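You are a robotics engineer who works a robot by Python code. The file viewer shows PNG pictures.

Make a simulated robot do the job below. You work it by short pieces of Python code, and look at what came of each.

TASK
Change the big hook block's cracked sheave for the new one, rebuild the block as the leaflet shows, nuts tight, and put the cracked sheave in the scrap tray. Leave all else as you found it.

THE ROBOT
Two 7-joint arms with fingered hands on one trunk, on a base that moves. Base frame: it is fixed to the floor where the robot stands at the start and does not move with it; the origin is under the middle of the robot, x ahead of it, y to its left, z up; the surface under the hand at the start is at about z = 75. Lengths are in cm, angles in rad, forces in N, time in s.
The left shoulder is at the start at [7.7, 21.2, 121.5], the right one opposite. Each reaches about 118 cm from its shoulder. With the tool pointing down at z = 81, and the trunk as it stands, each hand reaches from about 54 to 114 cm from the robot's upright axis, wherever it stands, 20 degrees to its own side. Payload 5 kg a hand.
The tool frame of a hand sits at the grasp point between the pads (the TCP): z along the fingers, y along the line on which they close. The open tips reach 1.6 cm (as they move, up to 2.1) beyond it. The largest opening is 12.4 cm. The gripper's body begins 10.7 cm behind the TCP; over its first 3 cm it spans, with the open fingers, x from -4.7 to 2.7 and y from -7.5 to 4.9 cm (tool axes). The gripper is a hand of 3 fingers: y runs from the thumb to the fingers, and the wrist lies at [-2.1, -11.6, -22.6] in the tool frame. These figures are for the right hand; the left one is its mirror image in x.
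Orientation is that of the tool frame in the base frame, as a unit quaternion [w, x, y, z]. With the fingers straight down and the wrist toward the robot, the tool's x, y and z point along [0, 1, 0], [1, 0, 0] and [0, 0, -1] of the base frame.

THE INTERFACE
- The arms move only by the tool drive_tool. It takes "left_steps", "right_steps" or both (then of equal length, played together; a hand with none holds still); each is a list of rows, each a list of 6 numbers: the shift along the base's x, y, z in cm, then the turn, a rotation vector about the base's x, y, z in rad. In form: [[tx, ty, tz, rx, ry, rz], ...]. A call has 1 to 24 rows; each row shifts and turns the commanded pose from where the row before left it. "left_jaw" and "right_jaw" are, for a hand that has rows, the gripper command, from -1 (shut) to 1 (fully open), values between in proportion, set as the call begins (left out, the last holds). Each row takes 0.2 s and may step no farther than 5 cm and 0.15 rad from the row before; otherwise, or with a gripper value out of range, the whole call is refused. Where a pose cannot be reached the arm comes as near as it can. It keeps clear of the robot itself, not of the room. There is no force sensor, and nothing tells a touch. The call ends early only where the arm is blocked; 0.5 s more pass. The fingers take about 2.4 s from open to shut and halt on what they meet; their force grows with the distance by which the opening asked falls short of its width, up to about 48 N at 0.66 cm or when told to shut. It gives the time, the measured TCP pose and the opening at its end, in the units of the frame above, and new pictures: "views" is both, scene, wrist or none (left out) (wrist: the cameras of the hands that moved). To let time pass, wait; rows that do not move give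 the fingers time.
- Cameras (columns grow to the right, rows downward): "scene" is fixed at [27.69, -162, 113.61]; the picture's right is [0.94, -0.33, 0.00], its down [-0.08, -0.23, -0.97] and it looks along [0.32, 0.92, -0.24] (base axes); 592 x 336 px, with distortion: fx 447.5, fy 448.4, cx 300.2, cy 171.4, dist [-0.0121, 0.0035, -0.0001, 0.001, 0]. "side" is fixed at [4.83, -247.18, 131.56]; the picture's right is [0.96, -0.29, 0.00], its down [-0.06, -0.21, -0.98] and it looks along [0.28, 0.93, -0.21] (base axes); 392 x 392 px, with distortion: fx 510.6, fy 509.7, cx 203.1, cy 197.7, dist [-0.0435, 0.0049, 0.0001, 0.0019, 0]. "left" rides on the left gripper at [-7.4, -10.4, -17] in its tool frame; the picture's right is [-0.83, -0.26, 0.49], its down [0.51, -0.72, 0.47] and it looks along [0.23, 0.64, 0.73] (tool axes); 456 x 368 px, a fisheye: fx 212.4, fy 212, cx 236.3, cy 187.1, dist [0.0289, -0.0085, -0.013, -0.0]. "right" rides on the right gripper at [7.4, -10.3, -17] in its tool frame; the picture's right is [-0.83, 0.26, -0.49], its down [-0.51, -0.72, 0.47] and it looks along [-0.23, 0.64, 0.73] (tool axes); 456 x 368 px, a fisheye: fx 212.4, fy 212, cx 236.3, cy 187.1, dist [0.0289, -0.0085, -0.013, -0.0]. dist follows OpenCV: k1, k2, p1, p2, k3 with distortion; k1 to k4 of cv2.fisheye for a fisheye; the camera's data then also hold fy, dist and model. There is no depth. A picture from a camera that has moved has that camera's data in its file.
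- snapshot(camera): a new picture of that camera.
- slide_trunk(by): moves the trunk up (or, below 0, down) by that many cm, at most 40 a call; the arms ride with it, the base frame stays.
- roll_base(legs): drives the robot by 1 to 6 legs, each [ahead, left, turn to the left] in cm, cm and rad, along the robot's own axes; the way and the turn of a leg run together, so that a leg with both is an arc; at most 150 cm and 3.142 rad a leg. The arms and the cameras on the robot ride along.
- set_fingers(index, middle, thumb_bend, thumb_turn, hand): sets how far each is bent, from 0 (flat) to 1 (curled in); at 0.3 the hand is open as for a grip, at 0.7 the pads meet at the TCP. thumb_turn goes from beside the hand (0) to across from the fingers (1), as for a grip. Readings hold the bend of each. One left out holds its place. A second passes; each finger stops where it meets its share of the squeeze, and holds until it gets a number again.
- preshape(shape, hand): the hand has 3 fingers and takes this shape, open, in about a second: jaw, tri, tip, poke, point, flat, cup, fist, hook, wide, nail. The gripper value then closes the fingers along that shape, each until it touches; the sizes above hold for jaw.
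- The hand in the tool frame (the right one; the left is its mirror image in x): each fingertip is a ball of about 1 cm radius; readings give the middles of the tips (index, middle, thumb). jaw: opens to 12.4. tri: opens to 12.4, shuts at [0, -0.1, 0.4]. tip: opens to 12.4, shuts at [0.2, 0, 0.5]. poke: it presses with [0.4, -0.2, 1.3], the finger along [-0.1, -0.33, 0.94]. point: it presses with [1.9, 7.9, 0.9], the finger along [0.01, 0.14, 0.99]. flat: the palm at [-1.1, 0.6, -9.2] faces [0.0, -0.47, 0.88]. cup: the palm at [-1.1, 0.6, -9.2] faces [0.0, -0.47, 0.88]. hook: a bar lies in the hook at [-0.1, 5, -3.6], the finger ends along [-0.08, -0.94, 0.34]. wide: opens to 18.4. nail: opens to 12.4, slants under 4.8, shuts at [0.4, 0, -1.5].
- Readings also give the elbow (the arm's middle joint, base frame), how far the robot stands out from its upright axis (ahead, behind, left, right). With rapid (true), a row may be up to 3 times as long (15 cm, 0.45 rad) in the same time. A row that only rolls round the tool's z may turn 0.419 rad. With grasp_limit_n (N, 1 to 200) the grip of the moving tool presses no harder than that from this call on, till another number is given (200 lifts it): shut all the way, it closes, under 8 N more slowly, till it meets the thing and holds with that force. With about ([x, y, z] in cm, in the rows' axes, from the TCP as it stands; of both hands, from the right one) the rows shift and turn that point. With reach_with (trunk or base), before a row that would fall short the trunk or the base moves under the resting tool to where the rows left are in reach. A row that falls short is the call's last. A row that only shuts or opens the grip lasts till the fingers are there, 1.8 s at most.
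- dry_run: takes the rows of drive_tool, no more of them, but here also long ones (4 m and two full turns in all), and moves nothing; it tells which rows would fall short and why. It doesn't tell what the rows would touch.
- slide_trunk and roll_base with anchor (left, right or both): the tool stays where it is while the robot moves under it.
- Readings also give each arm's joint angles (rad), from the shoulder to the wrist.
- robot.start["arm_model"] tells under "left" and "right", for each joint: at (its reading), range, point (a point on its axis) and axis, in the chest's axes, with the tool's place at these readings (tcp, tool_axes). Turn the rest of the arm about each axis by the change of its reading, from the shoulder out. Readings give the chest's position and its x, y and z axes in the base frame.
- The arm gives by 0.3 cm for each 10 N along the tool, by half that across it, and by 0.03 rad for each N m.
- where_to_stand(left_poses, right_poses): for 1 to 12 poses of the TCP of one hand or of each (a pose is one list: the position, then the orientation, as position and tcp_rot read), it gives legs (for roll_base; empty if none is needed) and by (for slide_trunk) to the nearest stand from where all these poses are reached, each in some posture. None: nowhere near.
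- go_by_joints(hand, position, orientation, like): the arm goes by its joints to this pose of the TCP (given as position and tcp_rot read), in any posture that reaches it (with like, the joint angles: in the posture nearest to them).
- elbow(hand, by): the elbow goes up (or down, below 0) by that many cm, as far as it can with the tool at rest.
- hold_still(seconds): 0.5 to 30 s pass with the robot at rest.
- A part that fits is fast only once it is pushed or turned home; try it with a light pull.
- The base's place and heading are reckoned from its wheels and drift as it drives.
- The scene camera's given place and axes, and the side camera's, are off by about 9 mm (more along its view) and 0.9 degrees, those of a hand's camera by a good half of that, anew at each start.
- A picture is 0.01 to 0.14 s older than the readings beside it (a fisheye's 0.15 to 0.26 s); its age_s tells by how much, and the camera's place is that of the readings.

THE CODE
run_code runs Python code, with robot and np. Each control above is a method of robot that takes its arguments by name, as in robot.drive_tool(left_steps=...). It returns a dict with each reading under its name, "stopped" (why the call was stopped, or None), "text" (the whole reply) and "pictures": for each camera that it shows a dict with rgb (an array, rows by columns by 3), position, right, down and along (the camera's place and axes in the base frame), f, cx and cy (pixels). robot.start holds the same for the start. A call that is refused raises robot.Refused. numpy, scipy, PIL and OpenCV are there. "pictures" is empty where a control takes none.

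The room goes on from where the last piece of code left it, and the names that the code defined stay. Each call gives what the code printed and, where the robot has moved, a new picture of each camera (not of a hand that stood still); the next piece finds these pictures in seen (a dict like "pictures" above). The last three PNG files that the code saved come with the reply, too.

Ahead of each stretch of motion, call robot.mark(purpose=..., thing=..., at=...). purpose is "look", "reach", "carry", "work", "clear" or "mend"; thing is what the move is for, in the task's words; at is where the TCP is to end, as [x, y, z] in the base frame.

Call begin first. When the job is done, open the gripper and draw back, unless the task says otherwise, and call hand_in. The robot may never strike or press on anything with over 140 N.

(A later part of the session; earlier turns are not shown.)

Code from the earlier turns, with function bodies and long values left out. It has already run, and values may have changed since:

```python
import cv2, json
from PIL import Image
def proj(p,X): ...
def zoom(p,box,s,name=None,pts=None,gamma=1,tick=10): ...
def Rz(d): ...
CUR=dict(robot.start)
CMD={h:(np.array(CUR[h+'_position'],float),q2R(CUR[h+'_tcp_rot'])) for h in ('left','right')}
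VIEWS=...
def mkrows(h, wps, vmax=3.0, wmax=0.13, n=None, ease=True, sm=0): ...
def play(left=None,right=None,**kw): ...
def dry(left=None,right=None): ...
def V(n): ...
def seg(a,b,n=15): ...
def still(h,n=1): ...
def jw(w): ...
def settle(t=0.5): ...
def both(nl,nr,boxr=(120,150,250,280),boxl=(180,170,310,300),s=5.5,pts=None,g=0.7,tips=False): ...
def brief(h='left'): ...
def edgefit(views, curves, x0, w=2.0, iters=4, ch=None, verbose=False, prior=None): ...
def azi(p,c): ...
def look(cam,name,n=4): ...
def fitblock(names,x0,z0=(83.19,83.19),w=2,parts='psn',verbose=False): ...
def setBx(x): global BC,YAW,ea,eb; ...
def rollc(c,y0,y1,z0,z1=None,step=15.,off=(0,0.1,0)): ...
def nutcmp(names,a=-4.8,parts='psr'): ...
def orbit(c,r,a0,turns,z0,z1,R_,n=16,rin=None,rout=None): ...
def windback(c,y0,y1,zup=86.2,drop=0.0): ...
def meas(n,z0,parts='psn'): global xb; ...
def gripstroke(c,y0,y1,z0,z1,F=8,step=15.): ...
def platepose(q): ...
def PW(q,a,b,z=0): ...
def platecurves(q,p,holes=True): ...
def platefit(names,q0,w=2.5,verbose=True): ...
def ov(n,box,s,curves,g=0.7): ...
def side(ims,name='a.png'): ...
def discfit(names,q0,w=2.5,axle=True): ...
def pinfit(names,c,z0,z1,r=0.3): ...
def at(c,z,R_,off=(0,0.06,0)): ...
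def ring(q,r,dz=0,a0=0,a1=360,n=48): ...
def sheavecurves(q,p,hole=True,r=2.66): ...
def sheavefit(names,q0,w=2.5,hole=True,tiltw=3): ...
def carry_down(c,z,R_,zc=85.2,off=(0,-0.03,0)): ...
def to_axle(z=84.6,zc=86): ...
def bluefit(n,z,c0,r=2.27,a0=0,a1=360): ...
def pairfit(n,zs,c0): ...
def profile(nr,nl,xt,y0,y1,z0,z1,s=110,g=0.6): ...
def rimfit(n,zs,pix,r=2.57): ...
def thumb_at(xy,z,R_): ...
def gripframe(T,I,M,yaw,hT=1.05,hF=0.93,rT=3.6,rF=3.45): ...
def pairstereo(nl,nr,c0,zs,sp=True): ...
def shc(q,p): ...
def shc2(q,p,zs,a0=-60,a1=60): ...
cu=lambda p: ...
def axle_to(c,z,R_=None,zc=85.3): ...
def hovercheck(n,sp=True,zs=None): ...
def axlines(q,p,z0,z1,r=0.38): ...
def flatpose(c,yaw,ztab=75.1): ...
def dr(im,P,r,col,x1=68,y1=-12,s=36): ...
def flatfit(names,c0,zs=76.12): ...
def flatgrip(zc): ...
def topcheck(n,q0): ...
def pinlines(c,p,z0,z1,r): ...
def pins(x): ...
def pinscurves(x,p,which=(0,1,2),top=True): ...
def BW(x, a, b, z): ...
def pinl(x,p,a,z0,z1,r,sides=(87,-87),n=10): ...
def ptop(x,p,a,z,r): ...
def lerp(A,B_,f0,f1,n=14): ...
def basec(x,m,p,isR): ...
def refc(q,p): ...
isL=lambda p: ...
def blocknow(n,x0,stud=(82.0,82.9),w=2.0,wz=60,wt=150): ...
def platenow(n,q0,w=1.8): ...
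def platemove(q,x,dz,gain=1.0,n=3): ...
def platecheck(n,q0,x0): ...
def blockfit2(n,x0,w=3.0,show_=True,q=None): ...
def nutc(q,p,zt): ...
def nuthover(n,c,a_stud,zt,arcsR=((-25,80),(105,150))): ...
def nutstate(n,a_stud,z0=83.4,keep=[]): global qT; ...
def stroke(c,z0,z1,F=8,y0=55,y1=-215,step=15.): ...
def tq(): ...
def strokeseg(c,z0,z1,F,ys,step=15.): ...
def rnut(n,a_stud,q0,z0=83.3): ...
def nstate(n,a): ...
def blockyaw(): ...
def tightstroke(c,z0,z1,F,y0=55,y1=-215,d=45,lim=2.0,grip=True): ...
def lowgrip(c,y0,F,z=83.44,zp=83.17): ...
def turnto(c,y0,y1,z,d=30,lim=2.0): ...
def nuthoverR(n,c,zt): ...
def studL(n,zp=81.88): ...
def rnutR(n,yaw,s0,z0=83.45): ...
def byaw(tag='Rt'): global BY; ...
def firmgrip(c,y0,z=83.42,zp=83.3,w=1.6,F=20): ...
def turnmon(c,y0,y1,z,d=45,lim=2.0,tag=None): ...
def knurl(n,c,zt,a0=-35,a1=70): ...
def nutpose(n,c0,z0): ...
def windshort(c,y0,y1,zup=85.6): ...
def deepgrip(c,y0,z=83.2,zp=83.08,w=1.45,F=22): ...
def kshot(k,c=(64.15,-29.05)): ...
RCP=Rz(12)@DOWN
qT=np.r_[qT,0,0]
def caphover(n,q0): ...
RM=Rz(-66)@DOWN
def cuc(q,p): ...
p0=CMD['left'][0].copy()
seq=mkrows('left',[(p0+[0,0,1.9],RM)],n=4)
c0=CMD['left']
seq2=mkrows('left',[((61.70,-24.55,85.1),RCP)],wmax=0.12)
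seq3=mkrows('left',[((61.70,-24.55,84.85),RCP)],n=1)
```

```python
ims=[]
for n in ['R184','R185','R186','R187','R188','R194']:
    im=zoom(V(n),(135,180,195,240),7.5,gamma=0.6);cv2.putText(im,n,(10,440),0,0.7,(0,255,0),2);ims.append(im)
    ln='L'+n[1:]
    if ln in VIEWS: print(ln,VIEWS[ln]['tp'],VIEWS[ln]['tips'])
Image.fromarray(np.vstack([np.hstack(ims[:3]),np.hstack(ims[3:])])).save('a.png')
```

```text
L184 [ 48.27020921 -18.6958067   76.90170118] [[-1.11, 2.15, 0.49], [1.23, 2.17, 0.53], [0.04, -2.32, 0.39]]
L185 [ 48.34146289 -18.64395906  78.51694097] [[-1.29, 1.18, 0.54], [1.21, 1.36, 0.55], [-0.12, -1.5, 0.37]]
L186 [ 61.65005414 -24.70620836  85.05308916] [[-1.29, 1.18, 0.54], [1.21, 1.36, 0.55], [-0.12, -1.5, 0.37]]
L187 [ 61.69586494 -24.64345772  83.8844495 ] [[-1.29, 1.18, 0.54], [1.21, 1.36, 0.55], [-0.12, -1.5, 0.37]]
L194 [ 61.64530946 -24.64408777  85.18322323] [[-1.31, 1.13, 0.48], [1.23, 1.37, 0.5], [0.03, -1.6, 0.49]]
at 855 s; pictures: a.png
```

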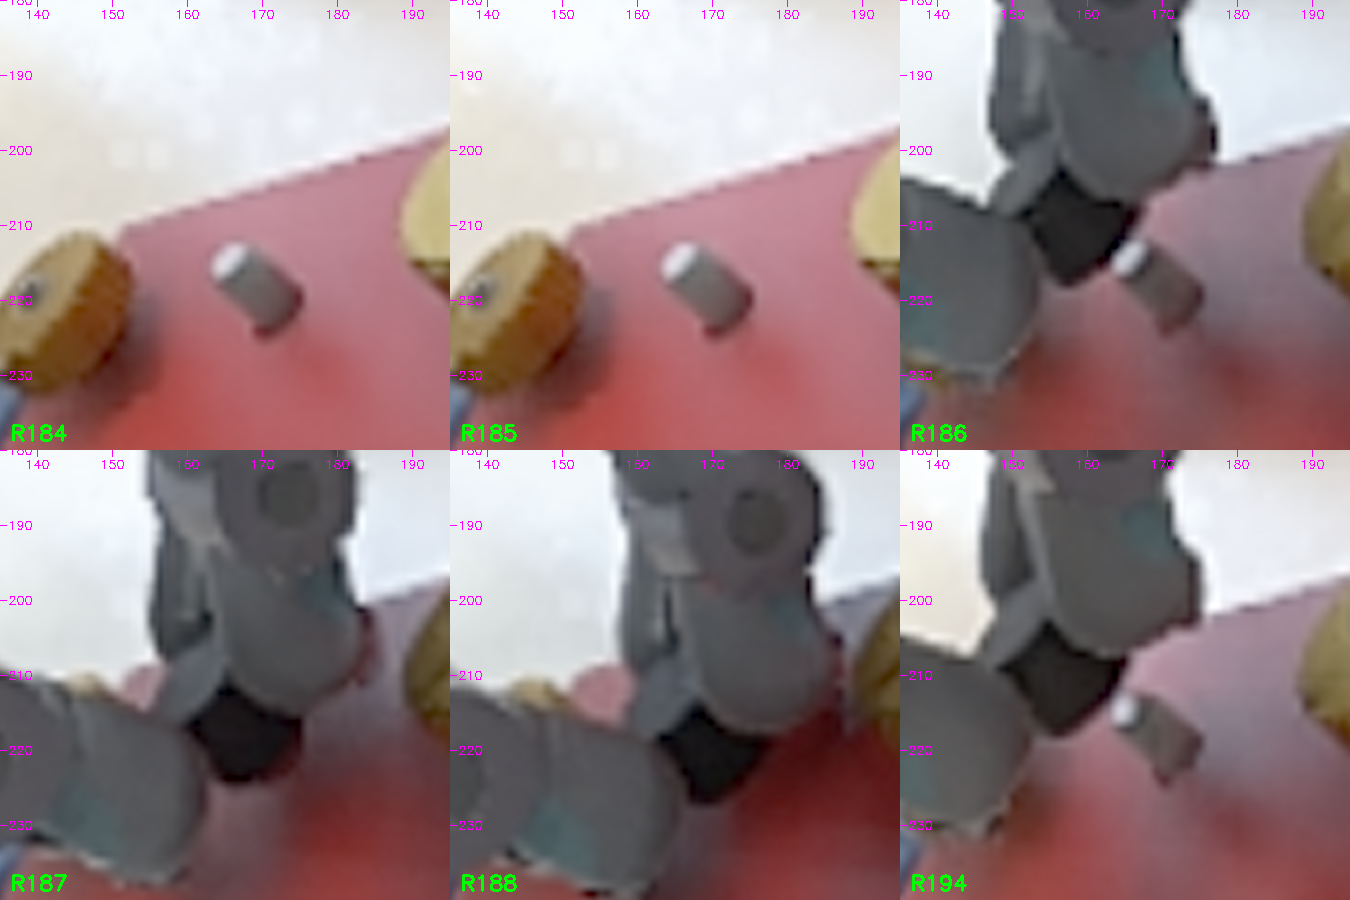

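```python
robot.mark(purpose='carry',thing='axle cap',at=[61.77,-24.62,83.35])
play(left=mkrows('left',[((61.77,-24.62,84.55),RCP),((61.77,-24.62,83.6),RCP)],n=6),grasp_limit_n=3);settle();brief()
look('left','L195');look('right','R195')
q,b,qx=caphover(195,(61.85,-24.68,83.7))
```

```text
left t 856.6 cmd [ 61.77 -24.62  83.6 ] err [-0.23 -0.26  0.5 ] rot [-0.001 -0.004 -0.001] w 0.81 tips [[-1.31, 1.13, 0.48], [1.13, 1.28, 0.39], [0.03, -1.6, 0.49]]
med res 0.13 n 66
cap top [ 61.62 -24.85  84.19] tilt [ 7.5 -5.2] bottom [ 61.75 -24.67  82.79] tool [-0.03  0.09 -0.03]
plate [ 61.9  -24.75  81.84] axle [ 61.85 -24.66  81.84] [ 61.89 -24.69] err [ 0.13 -0.02]
at 857 s; pictures: scene, left, side, a.png
```

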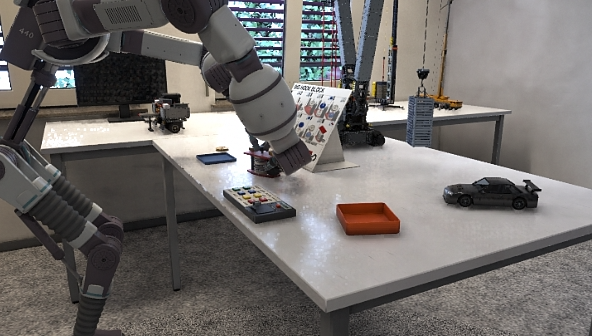

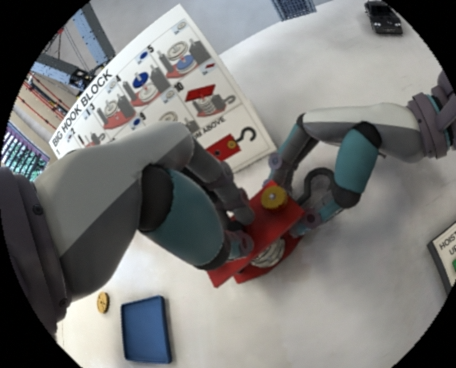

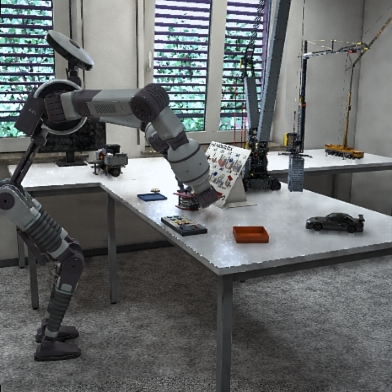

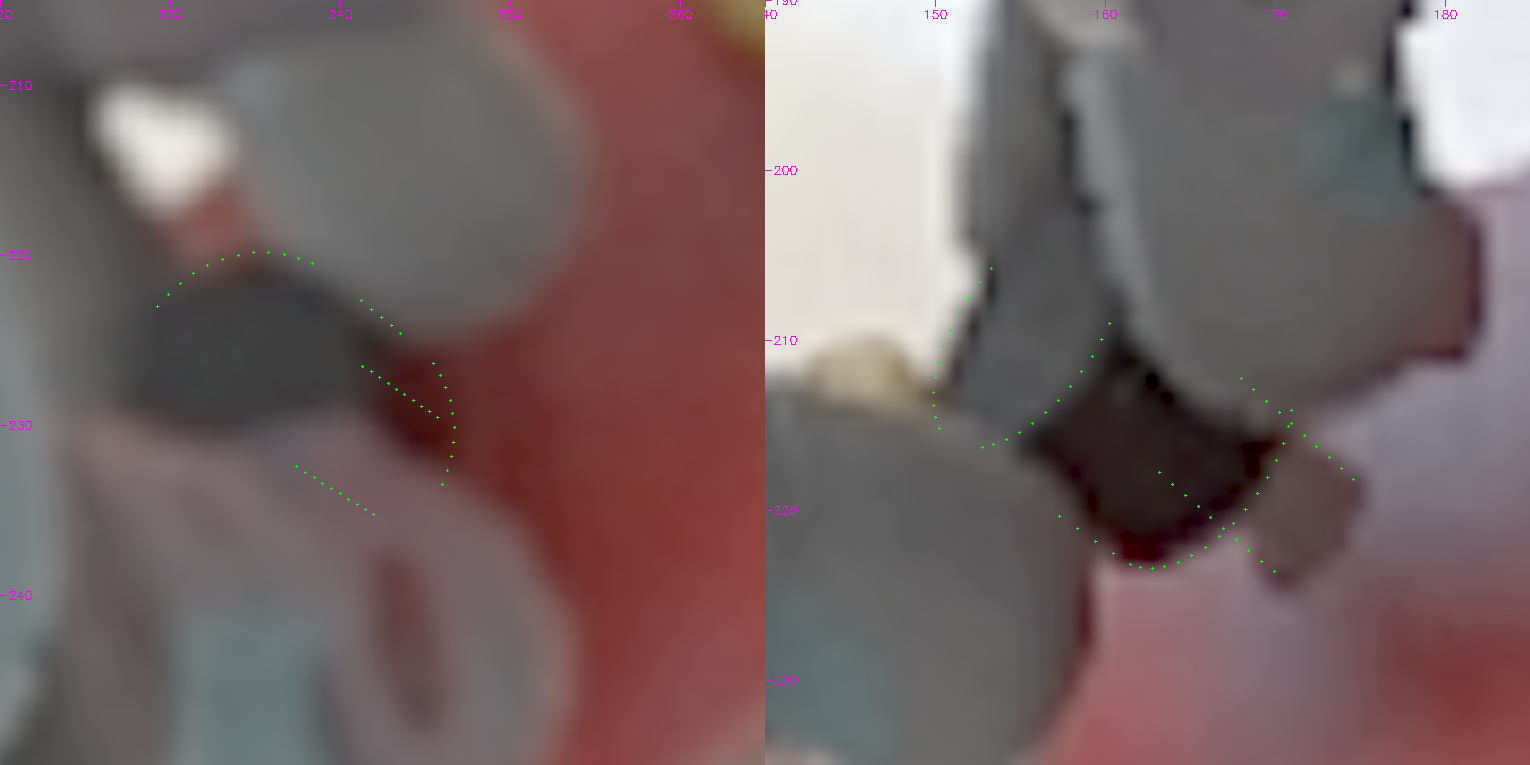

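```python
print(VIEWS['L195']['tp'],CUR['left_elbow'],CUR['left_joint angles'])
robot.mark(purpose='carry',thing='axle cap',at=[61.8,-24.68,84.1])
play(left=mkrows('left',[((61.93,-24.48,83.7),RCP)],n=3),grasp_limit_n=3);settle();brief()
look('left','L196');look('right','R196');print(VIEWS['L196']['tp'])
q,b,qx=caphover(196,(61.8,-24.7,84.1))
```

```text
[ 61.52587941 -24.84023636  84.16130243] [54.56, 18.62, 111.47] [1.878, 0.021, -1.7, 1.758, 0.747, -1.73, 1.948]
left t 857.9 cmd [ 61.93 -24.48  83.7 ] err [-0.03 -0.25  0.21] rot [ 0.    -0.003  0.   ] w 0.82 tips [[-1.31, 1.13, 0.48], [1.13, 1.28, 0.39], [-0.05, -1.57, 0.25]]
[ 61.86611471 -24.73513973  83.90743715]
med res 0.19 n 60
cap top [ 61.93 -24.79  84.18] tilt [2.6 0.9] bottom [ 61.9  -24.72  82.76] tool [-0.06  0.05 -0.28]
plate [ 61.8  -24.93  81.93] axle [ 61.75 -24.84  81.93] [ 61.87 -24.84] err [-0.03 -0.11]
at 858 s; pictures: scene, side, a.png
```

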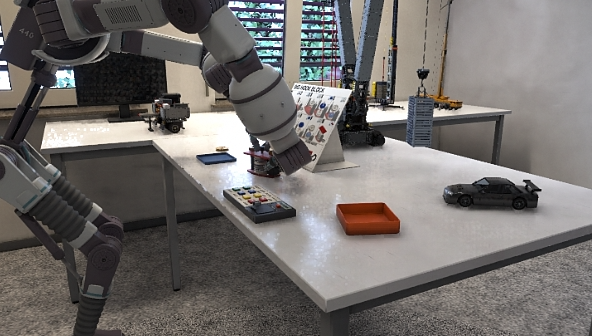

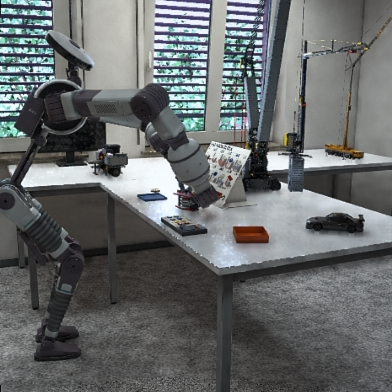

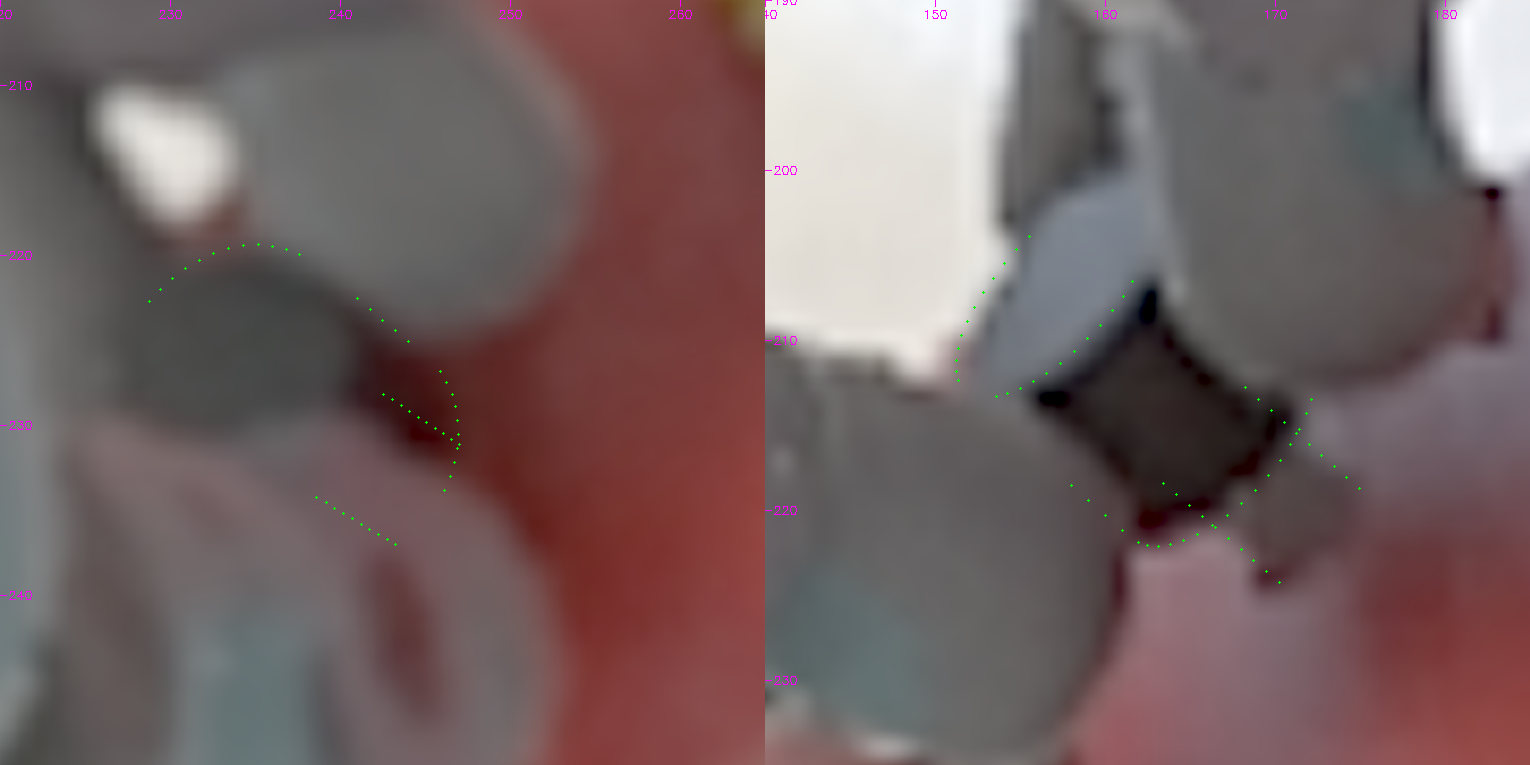

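```python
for n,z in((186,84.9),(187,83.75),(194,85.0),(195,84.2),(196,84.2)):
    print(n,VIEWS['L%d'%n]['tp'].round(2));caphover(n,(61.8,-24.65,z))
ims=[]
for n in ['L187','L196']:
    im=zoom(V(n),(205,175,305,295),7,gamma=0.6);cv2.putText(im,n,(10,820),0,0.7,(0,255,0),2);ims.append(im)
Image.fromarray(np.hstack(ims)).save('a.png')
ims=[]
for n in ['R187','R196']:
    im=zoom(V(n),(145,190,190,235),16,gamma=0.5);cv2.putText(im,n,(10,700),0,0.7,(0,255,0),2);ims.append(im)
Image.fromarray(np.hstack(ims)).save('b.png')
```

```text
186 [ 61.65 -24.71  85.05]
med res 0.16 n 68
cap top [ 61.78 -24.73  84.93] tilt [-1.4 -0.5] bottom [ 61.8  -24.77  83.51] tool [-0.05  0.12  0.12]
plate [ 61.76 -24.97  82.  ] axle [ 61.71 -24.88  82.  ] [ 61.86 -24.9 ] err [ 0.06 -0.13]
187 [ 61.7  -24.64  83.88]
med res 0.21 n 59
cap top [ 61.83 -24.67  83.7 ] tilt [ 1.2 -1.4] bottom [ 61.86 -24.64  82.28] tool [-0.06  0.12  0.19]
plate [ 61.85 -24.84  81.92] axle [ 61.8  -24.75  81.92] [ 61.94 -24.75] err [ 0.08 -0.11]
194 [ 61.65 -24.64  85.18]
med res 0.18 n 71
cap top [ 61.78 -24.61  84.98] tilt [ 0.1 -0.1] bottom [ 61.78 -24.61  83.56] tool [0.   0.14 0.21]
plate [ 61.85 -24.81  81.92] axle [ 61.8  -24.72  81.92] [ 61.93 -24.72] err [ 0.15 -0.1 ]
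195 [ 61.53 -24.84  84.16]
med res 0.12 n 66
cap top [ 61.61 -24.87  84.19] tilt [ 7.8 -6. ] bottom [ 61.76 -24.68  82.79] tool [-0.05  0.08 -0.03]
plate [ 61.9  -24.75  81.84] axle [ 61.85 -24.66  81.84] [ 61.89 -24.69] err [ 0.13 -0.01]
196 [ 61.87 -24.74  83.91]
med res 0.18 n 61
cap top [ 61.92 -24.78  84.18] tilt [2.3 0.5] bottom [ 61.91 -24.72  82.76] tool [-0.05  0.05 -0.27]
plate [ 61.8  -24.93  81.93] axle [ 61.75 -24.84  81.93] [ 61.87 -24.84] err [-0.04 -0.12]
at 858 s; pictures: a.png, b.png
```

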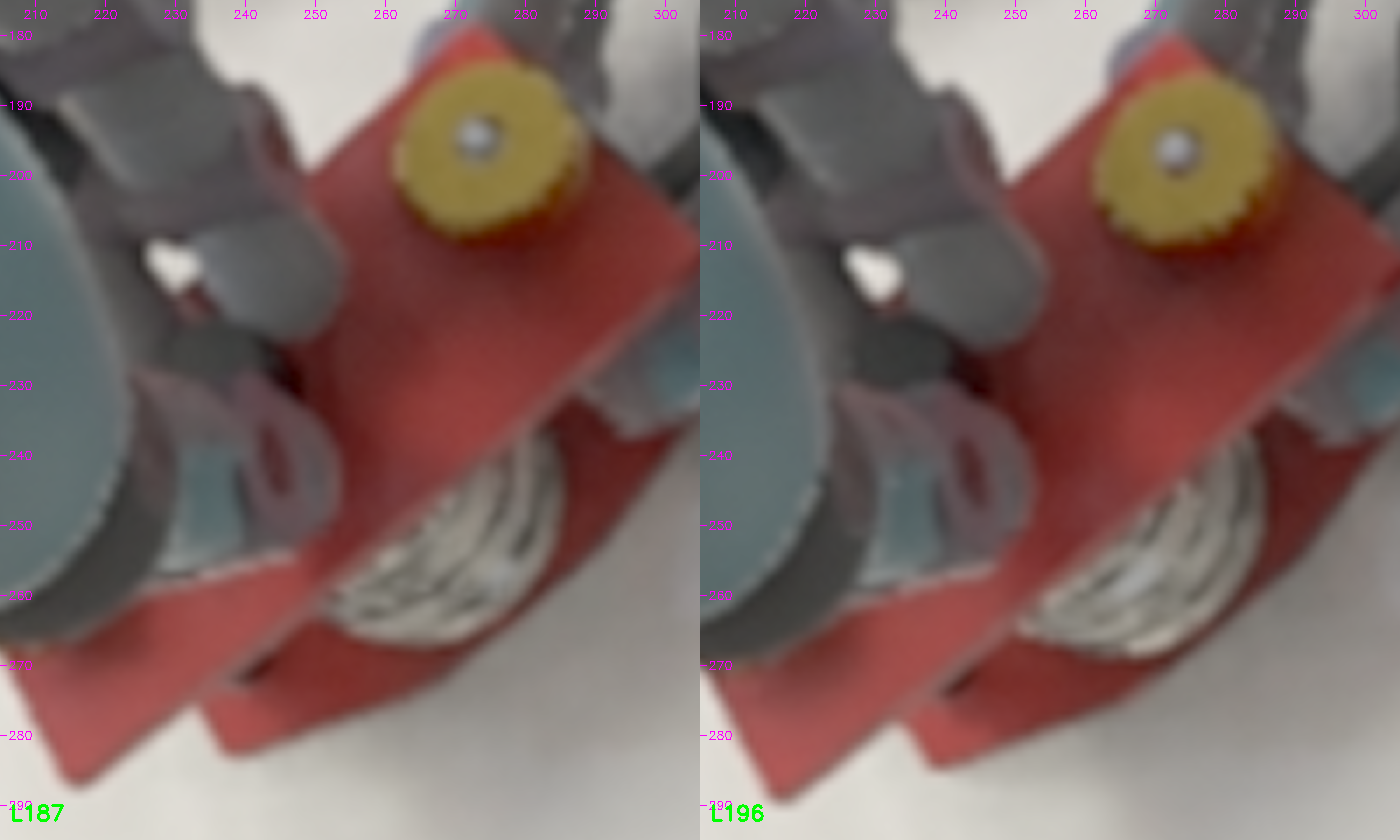

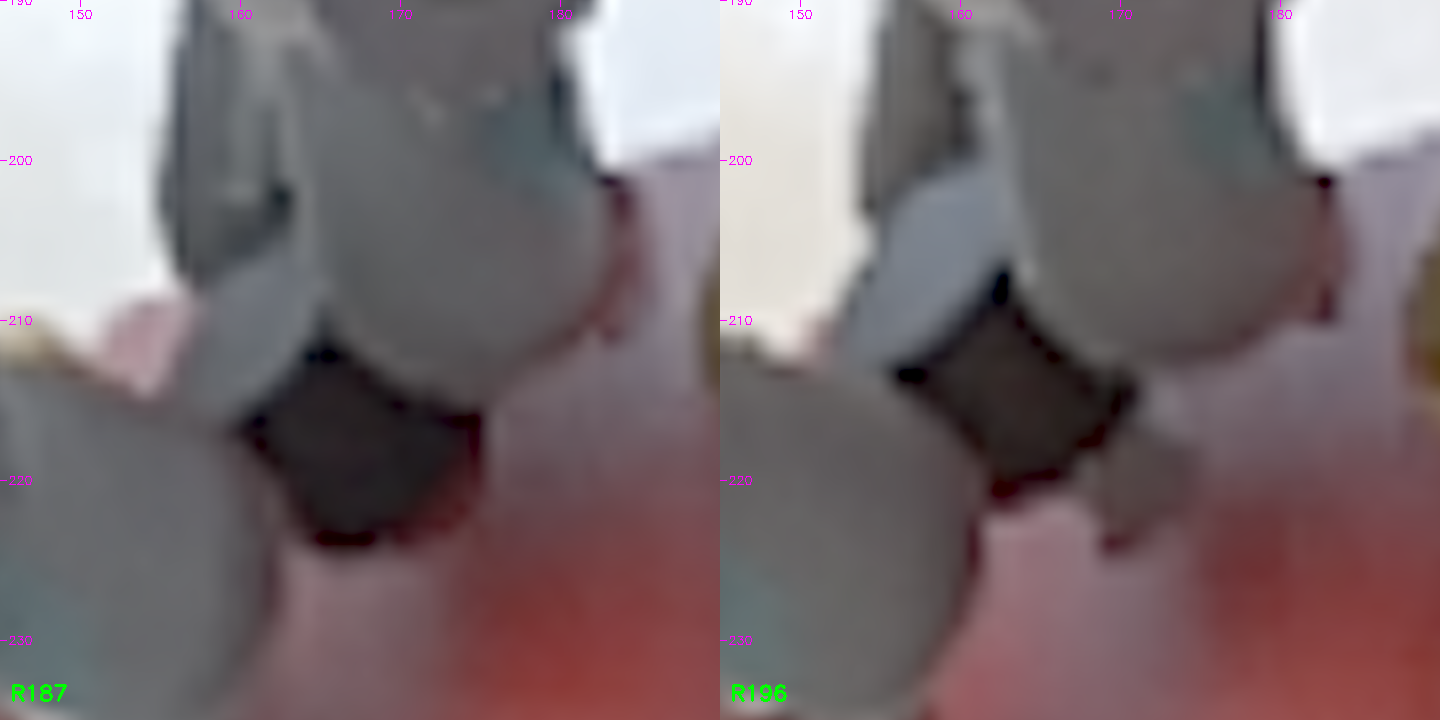

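```python
play(left=mkrows('left',[((61.82,-24.48,83.7),RCP)],n=2),grasp_limit_n=3);settle();brief()
look('left','L197');look('right','R197');print(VIEWS['L197']['tp'])
q,b,qx=caphover(197,(61.85,-24.7,84.1))
```

```text
left t 859.0 cmd [ 61.82 -24.48  83.7 ] err [ 0.11 -0.08  0.34] rot [ 0.    -0.003  0.   ] w 0.82 tips [[-1.31, 1.13, 0.48], [1.13, 1.28, 0.39], [-0.05, -1.57, 0.25]]
[ 61.87086696 -24.61919017  84.07429025]
med res 0.18 n 58
cap top [ 61.91 -24.7   84.17] tilt [ 4.6 -0.5] bottom [ 61.92 -24.59  82.76] tool [-0.09  0.02 -0.1 ]
plate [ 61.85 -24.81  81.88] axle [ 61.8  -24.73  81.88] [ 61.86 -24.73] err [-0.06 -0.14]
at 859 s; pictures: scene, side, a.png
```

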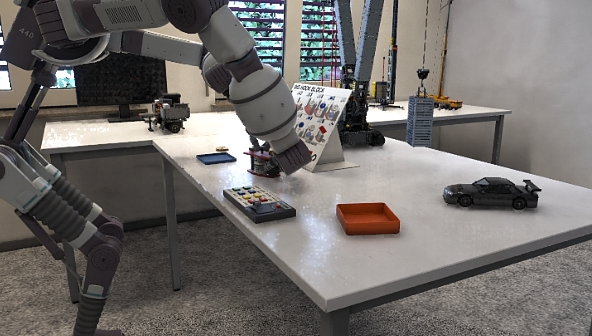

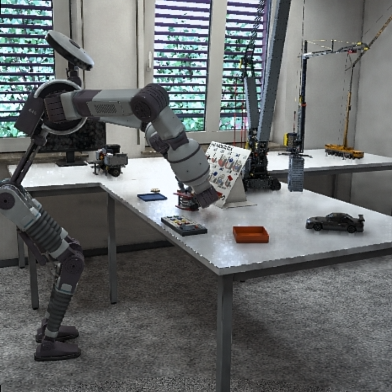

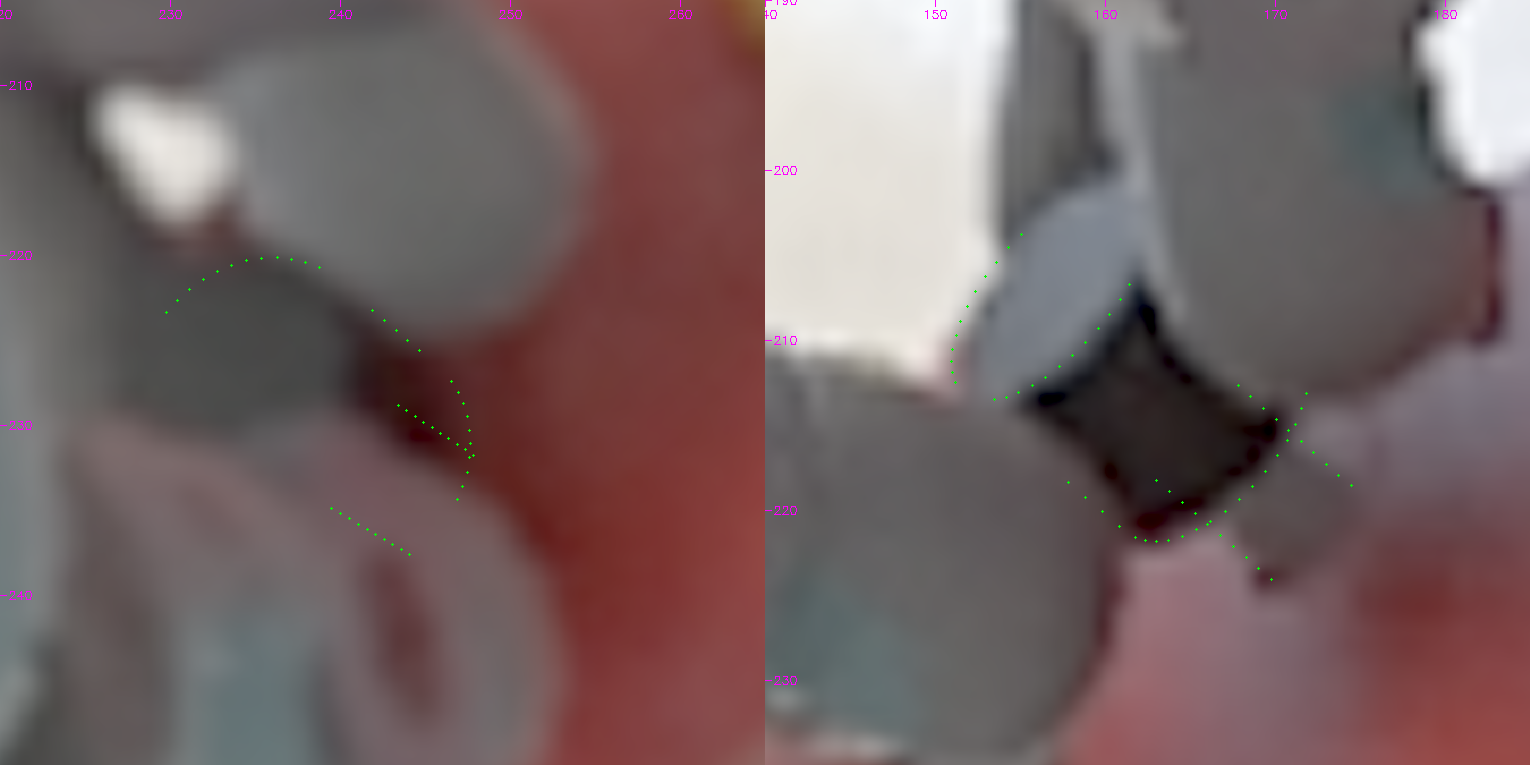

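```python
robot.mark(purpose='work',thing='axle cap',at=[61.78,-24.6,83.8])
play(left=mkrows('left',[((61.77,-24.52,83.6),Rz(18)@RCP)],n=4)+[],grasp_limit_n=3);settle();brief()
look('left','L198');look('right','R198');print(VIEWS['L198']['tp'])
q,b,qx=caphover(198,(61.85,-24.7,84.0))
```

```text
left t 860.8 cmd [ 61.77 -24.52  83.6 ] err [-0.09 -0.14  0.29] rot [-0.002  0.001 -0.   ] w 0.73 tips [[-1.31, 1.13, 0.48], [1.14, 1.37, 0.5], [0.0, -1.57, 0.27]]
[ 61.66562107 -24.64188408  83.90130374]
med res 0.14 n 58
cap top [ 61.94 -24.5   83.95] tilt [1.3 2.9] bottom [ 61.87 -24.47  82.53] tool [-0.02  0.31 -0.05]
plate [ 61.91 -24.69  81.79] axle [ 61.86 -24.6   81.79] [ 61.9  -24.62] err [ 0.03 -0.16]
at 861 s; pictures: scene, left, side, a.png
```

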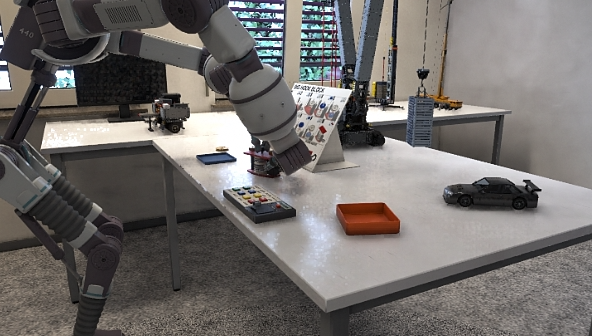

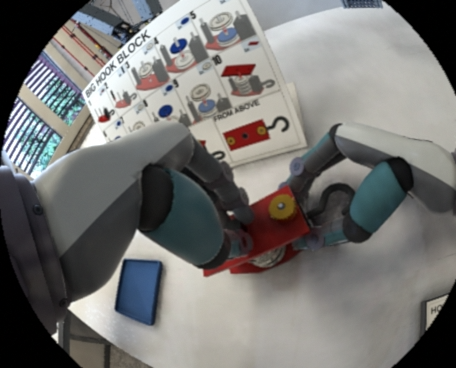

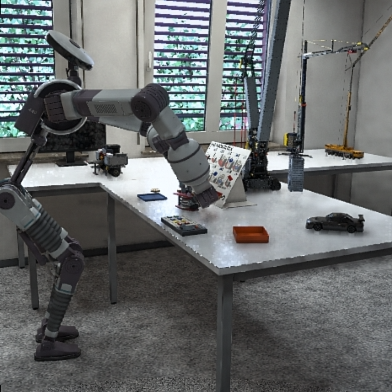

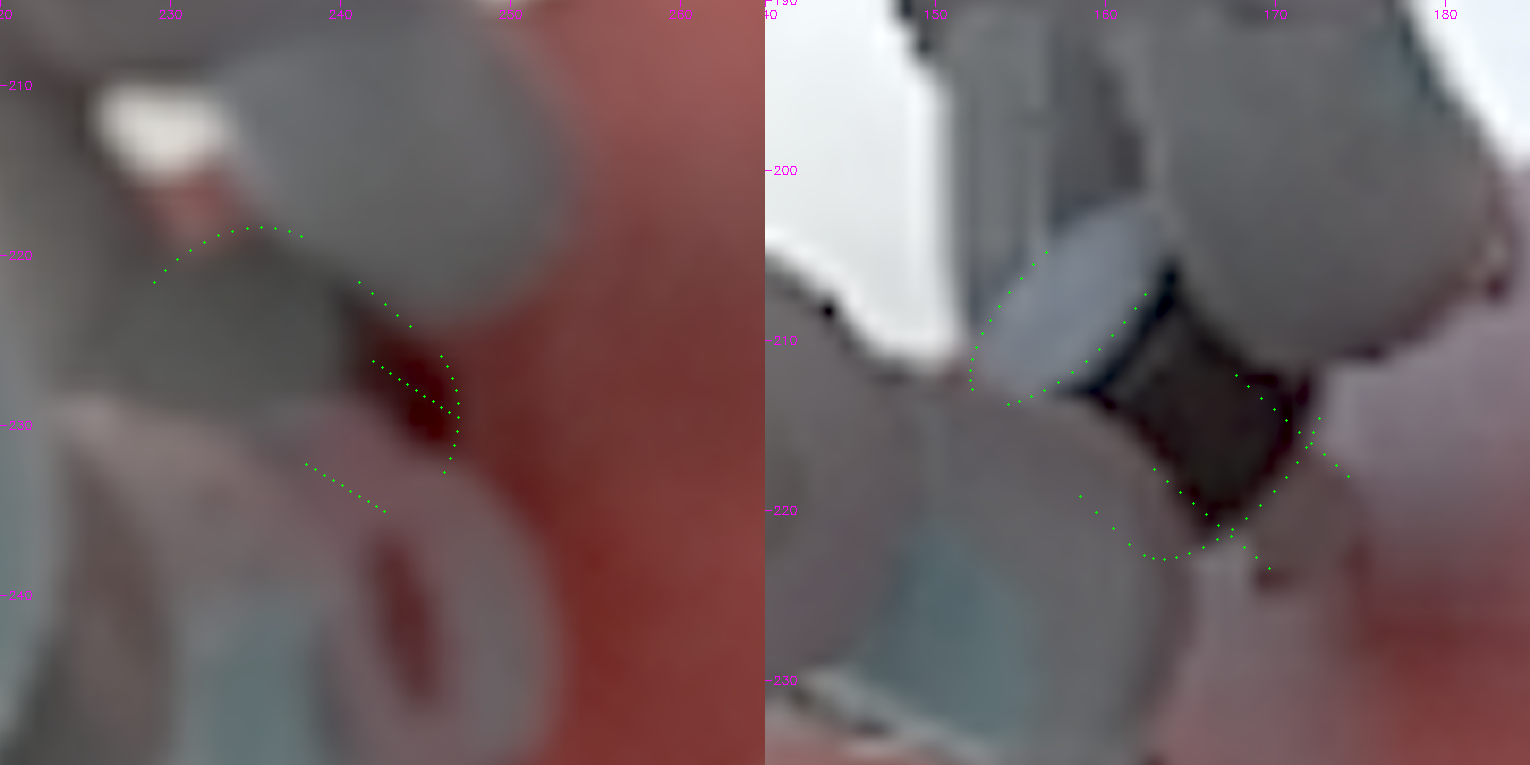

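```python
robot.mark(purpose='work',thing='axle cap',at=[61.78,-24.6,83.45])
play(left=mkrows('left',[((61.79,-24.52,83.15),RCP)],n=5),grasp_limit_n=3);settle();brief()
look('left','L199');look('right','R199');print(VIEWS['L199']['tp'])
q,b,qx=caphover(199,(61.85,-24.7,83.6))
```

```text
left t 862.7 cmd [ 61.79 -24.52  83.15] err [ 0.06 -0.16  0.21] rot [ 0.003  0.    -0.004] w 0.72 tips [[-1.31, 1.13, 0.48], [1.14, 1.37, 0.5], [0.0, -1.57, 0.27]]
[ 61.83535788 -24.69245736  83.38706433]
med res 0.13 n 58
cap top [ 61.98 -24.74  83.61] tilt [3.  0.7] bottom [ 61.96 -24.66  82.19] tool [-0.07  0.13 -0.22]
plate [ 61.88 -24.88  81.9 ] axle [ 61.83 -24.79  81.9 ] [ 61.85 -24.76] err [-0.11 -0.09]
at 863 s; pictures: scene, left, side, a.png
```

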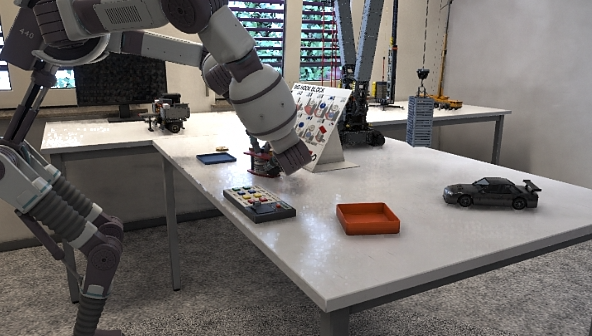

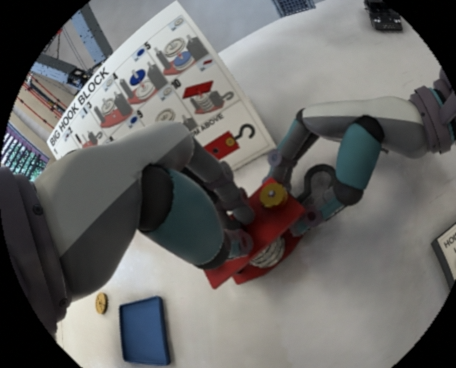

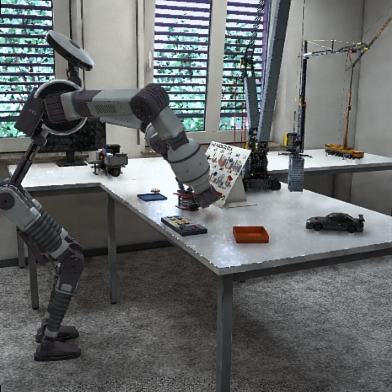

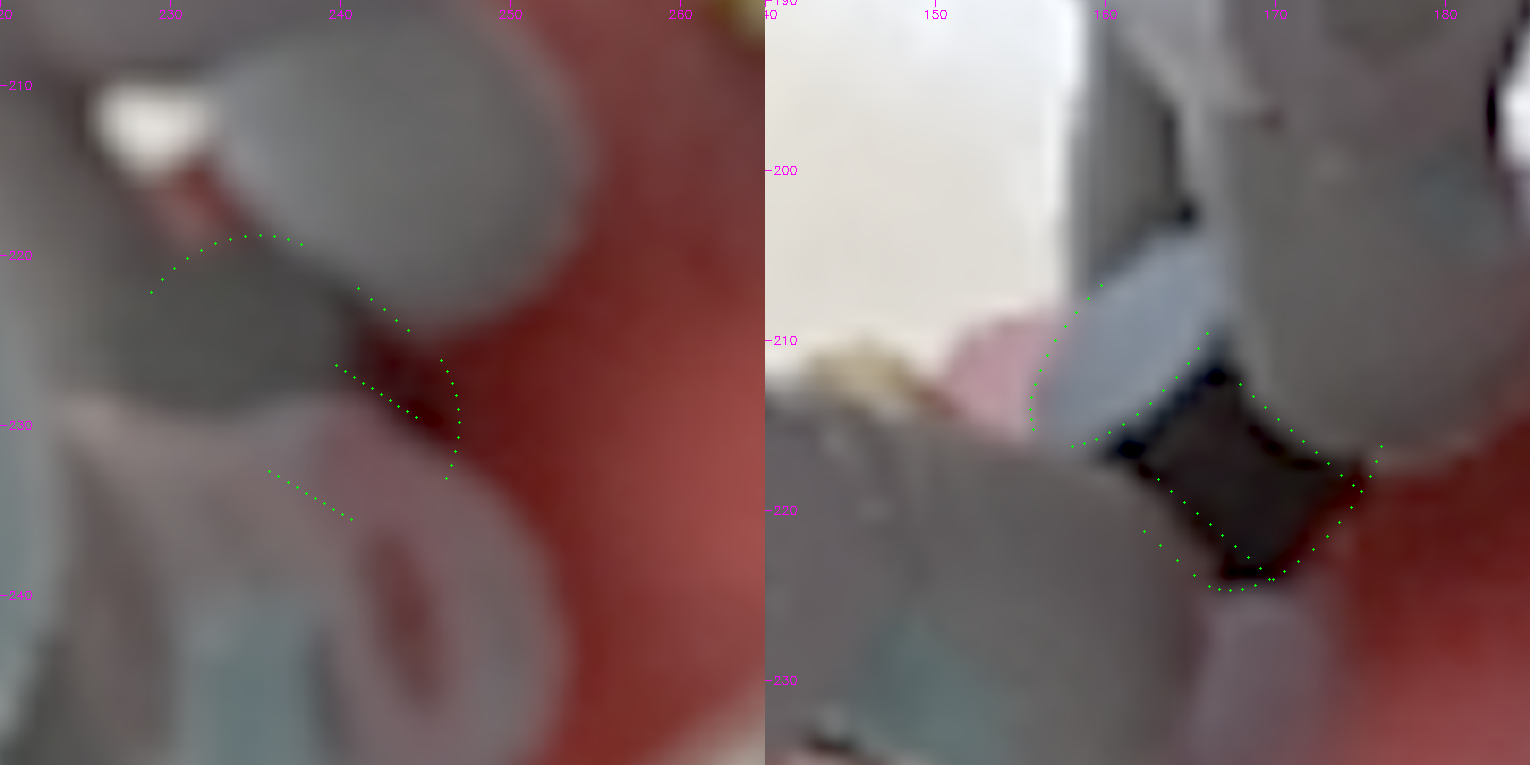

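```python
robot.mark(purpose='clear',thing='axle cap',at=[61.8,-24.65,83.4])
play(left=still('left',4),left_jaw=jw(2.6),grasp_limit_n=3);brief();settle(0.8);brief()
both('L200','R200',boxr=(135,180,205,250),boxl=(205,195,275,265),s=10,g=0.55)
```

```text
left t 864.6 cmd [ 61.79 -24.52  83.15] err [ 0.07 -0.17  0.19] rot [ 0.002 -0.001 -0.004] w 2.69 tips [[-1.13, 2.27, 0.43], [1.21, 2.28, 0.49], [0.02, -2.4, 0.37]]
left t 865.4 cmd [ 61.79 -24.52  83.15] err [ 0.07 -0.16  0.19] rot [ 0.003  0.    -0.004] w 2.69 tips [[-1.13, 2.27, 0.43], [1.21, 2.28, 0.49], [0.02, -2.4, 0.37]]
at 865 s; pictures: scene, left, side, a.png
```

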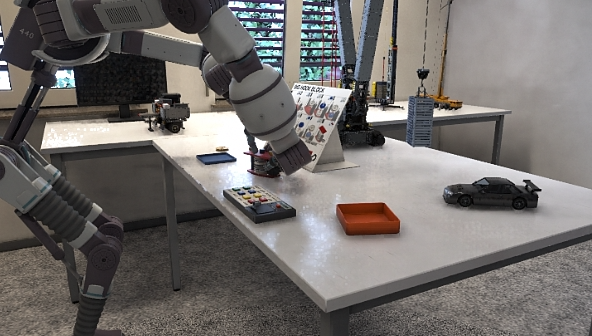

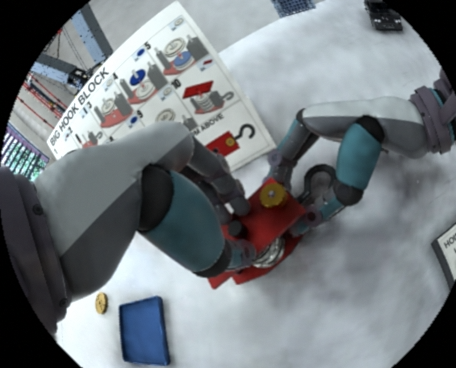

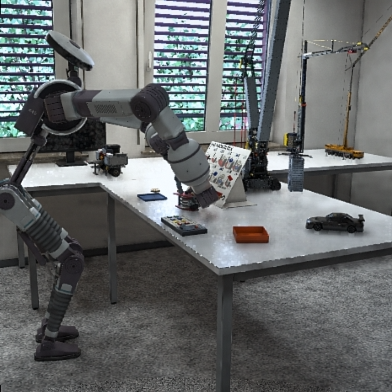

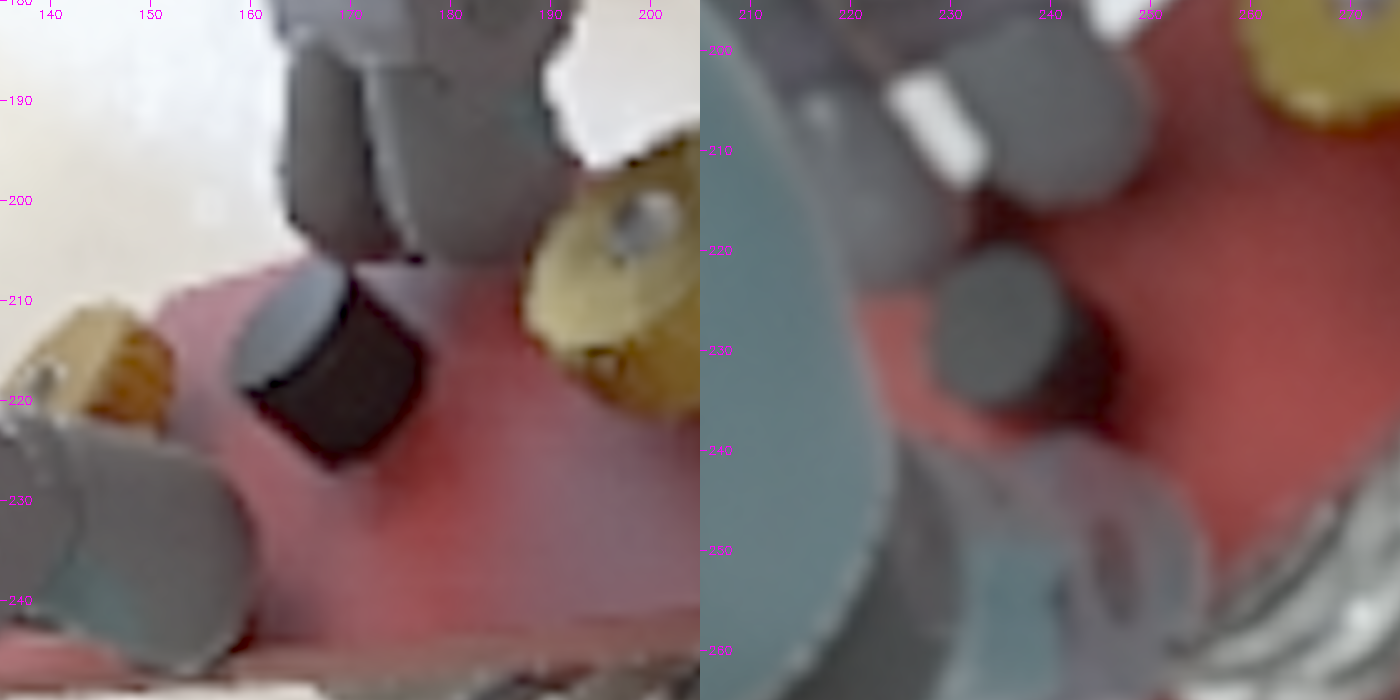

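```python
def capfit(names,q0,show=True):
    vs=[V(n) for n in names]
    def cu(q,p):
        q=np.r_[q[:3],0,0];a=azi(p,q[:3]);R_=0.77;H=1.42
        return [ring(q,R_,0,0,360,40),ring(q,R_,-H,a-75,a+75,16),seg(ring(q,R_,-0.2,a-88,a-88,1)[0],ring(q,R_,-1.3,a-88,a-88,1)[0],6),seg(ring(q,R_,-0.2,a+88,a+88,1)[0],ring(q,R_,-1.3,a+88,a+88,1)[0],6)]
    q=edgefit(vs,cu,list(q0),w=2,iters=7,verbose=True)
    return q,cu
q,cu=capfit(['L200','R200'],(61.9,-24.7,83.45));print('cap',q.round(2))
l,r=V('L200'),V('R200')
qp=edgefit([l,r],lambda q,p:platecurves(np.r_[q,0,0],p,False),qT[:4],w=2.5,iters=6);print('plate',qp.round(2),'cap over plate',(q[2]-qp[2]).round(2))
print([k for k in VIEWS if k[1:].isdigit() and int(k[1:])<12])
side([ov('L200',(220,205,265,250),15,cu(q,l),0.5),ov('R200',(145,195,190,240),15,cu(q,r),0.5)],'a.png')
p7=V('R7');c=proj(p7,np.array([[64.1,-25.7,82.6]]))[0];print(c,p7['position'],r['position'])
zoom(p7,(int(c[0])-60,int(c[1])-45,int(c[0])+60,int(c[1])+45),9,name='b.png',gamma=0.6);
```

```text
med res 0.26 n 123
cap [ 61.97 -24.58  83.23]
plate [ 61.86 -24.88  81.91   0.5 ] cap over plate 1.33
['L0', 'R0', 'L1', 'R1', 'C1', 'D1', 'C0', 'D0', 'R2', 'C2', 'R3', 'R4', 'L2', 'R5', 'L3', 'R6', 'L4', 'R7', 'L5', 'R8', 'L6', 'R9', 'L7', 'R10', 'L8', 'R11', 'L9', 'L10', 'L11', 'C3', 'D3']
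[171.0501931 212.0061721] [ 56.88221688 -44.11112456  92.058378  ] [ 60.7042922  -44.23799436  92.05554768]
at 865 s; pictures: a.png, b.png
```

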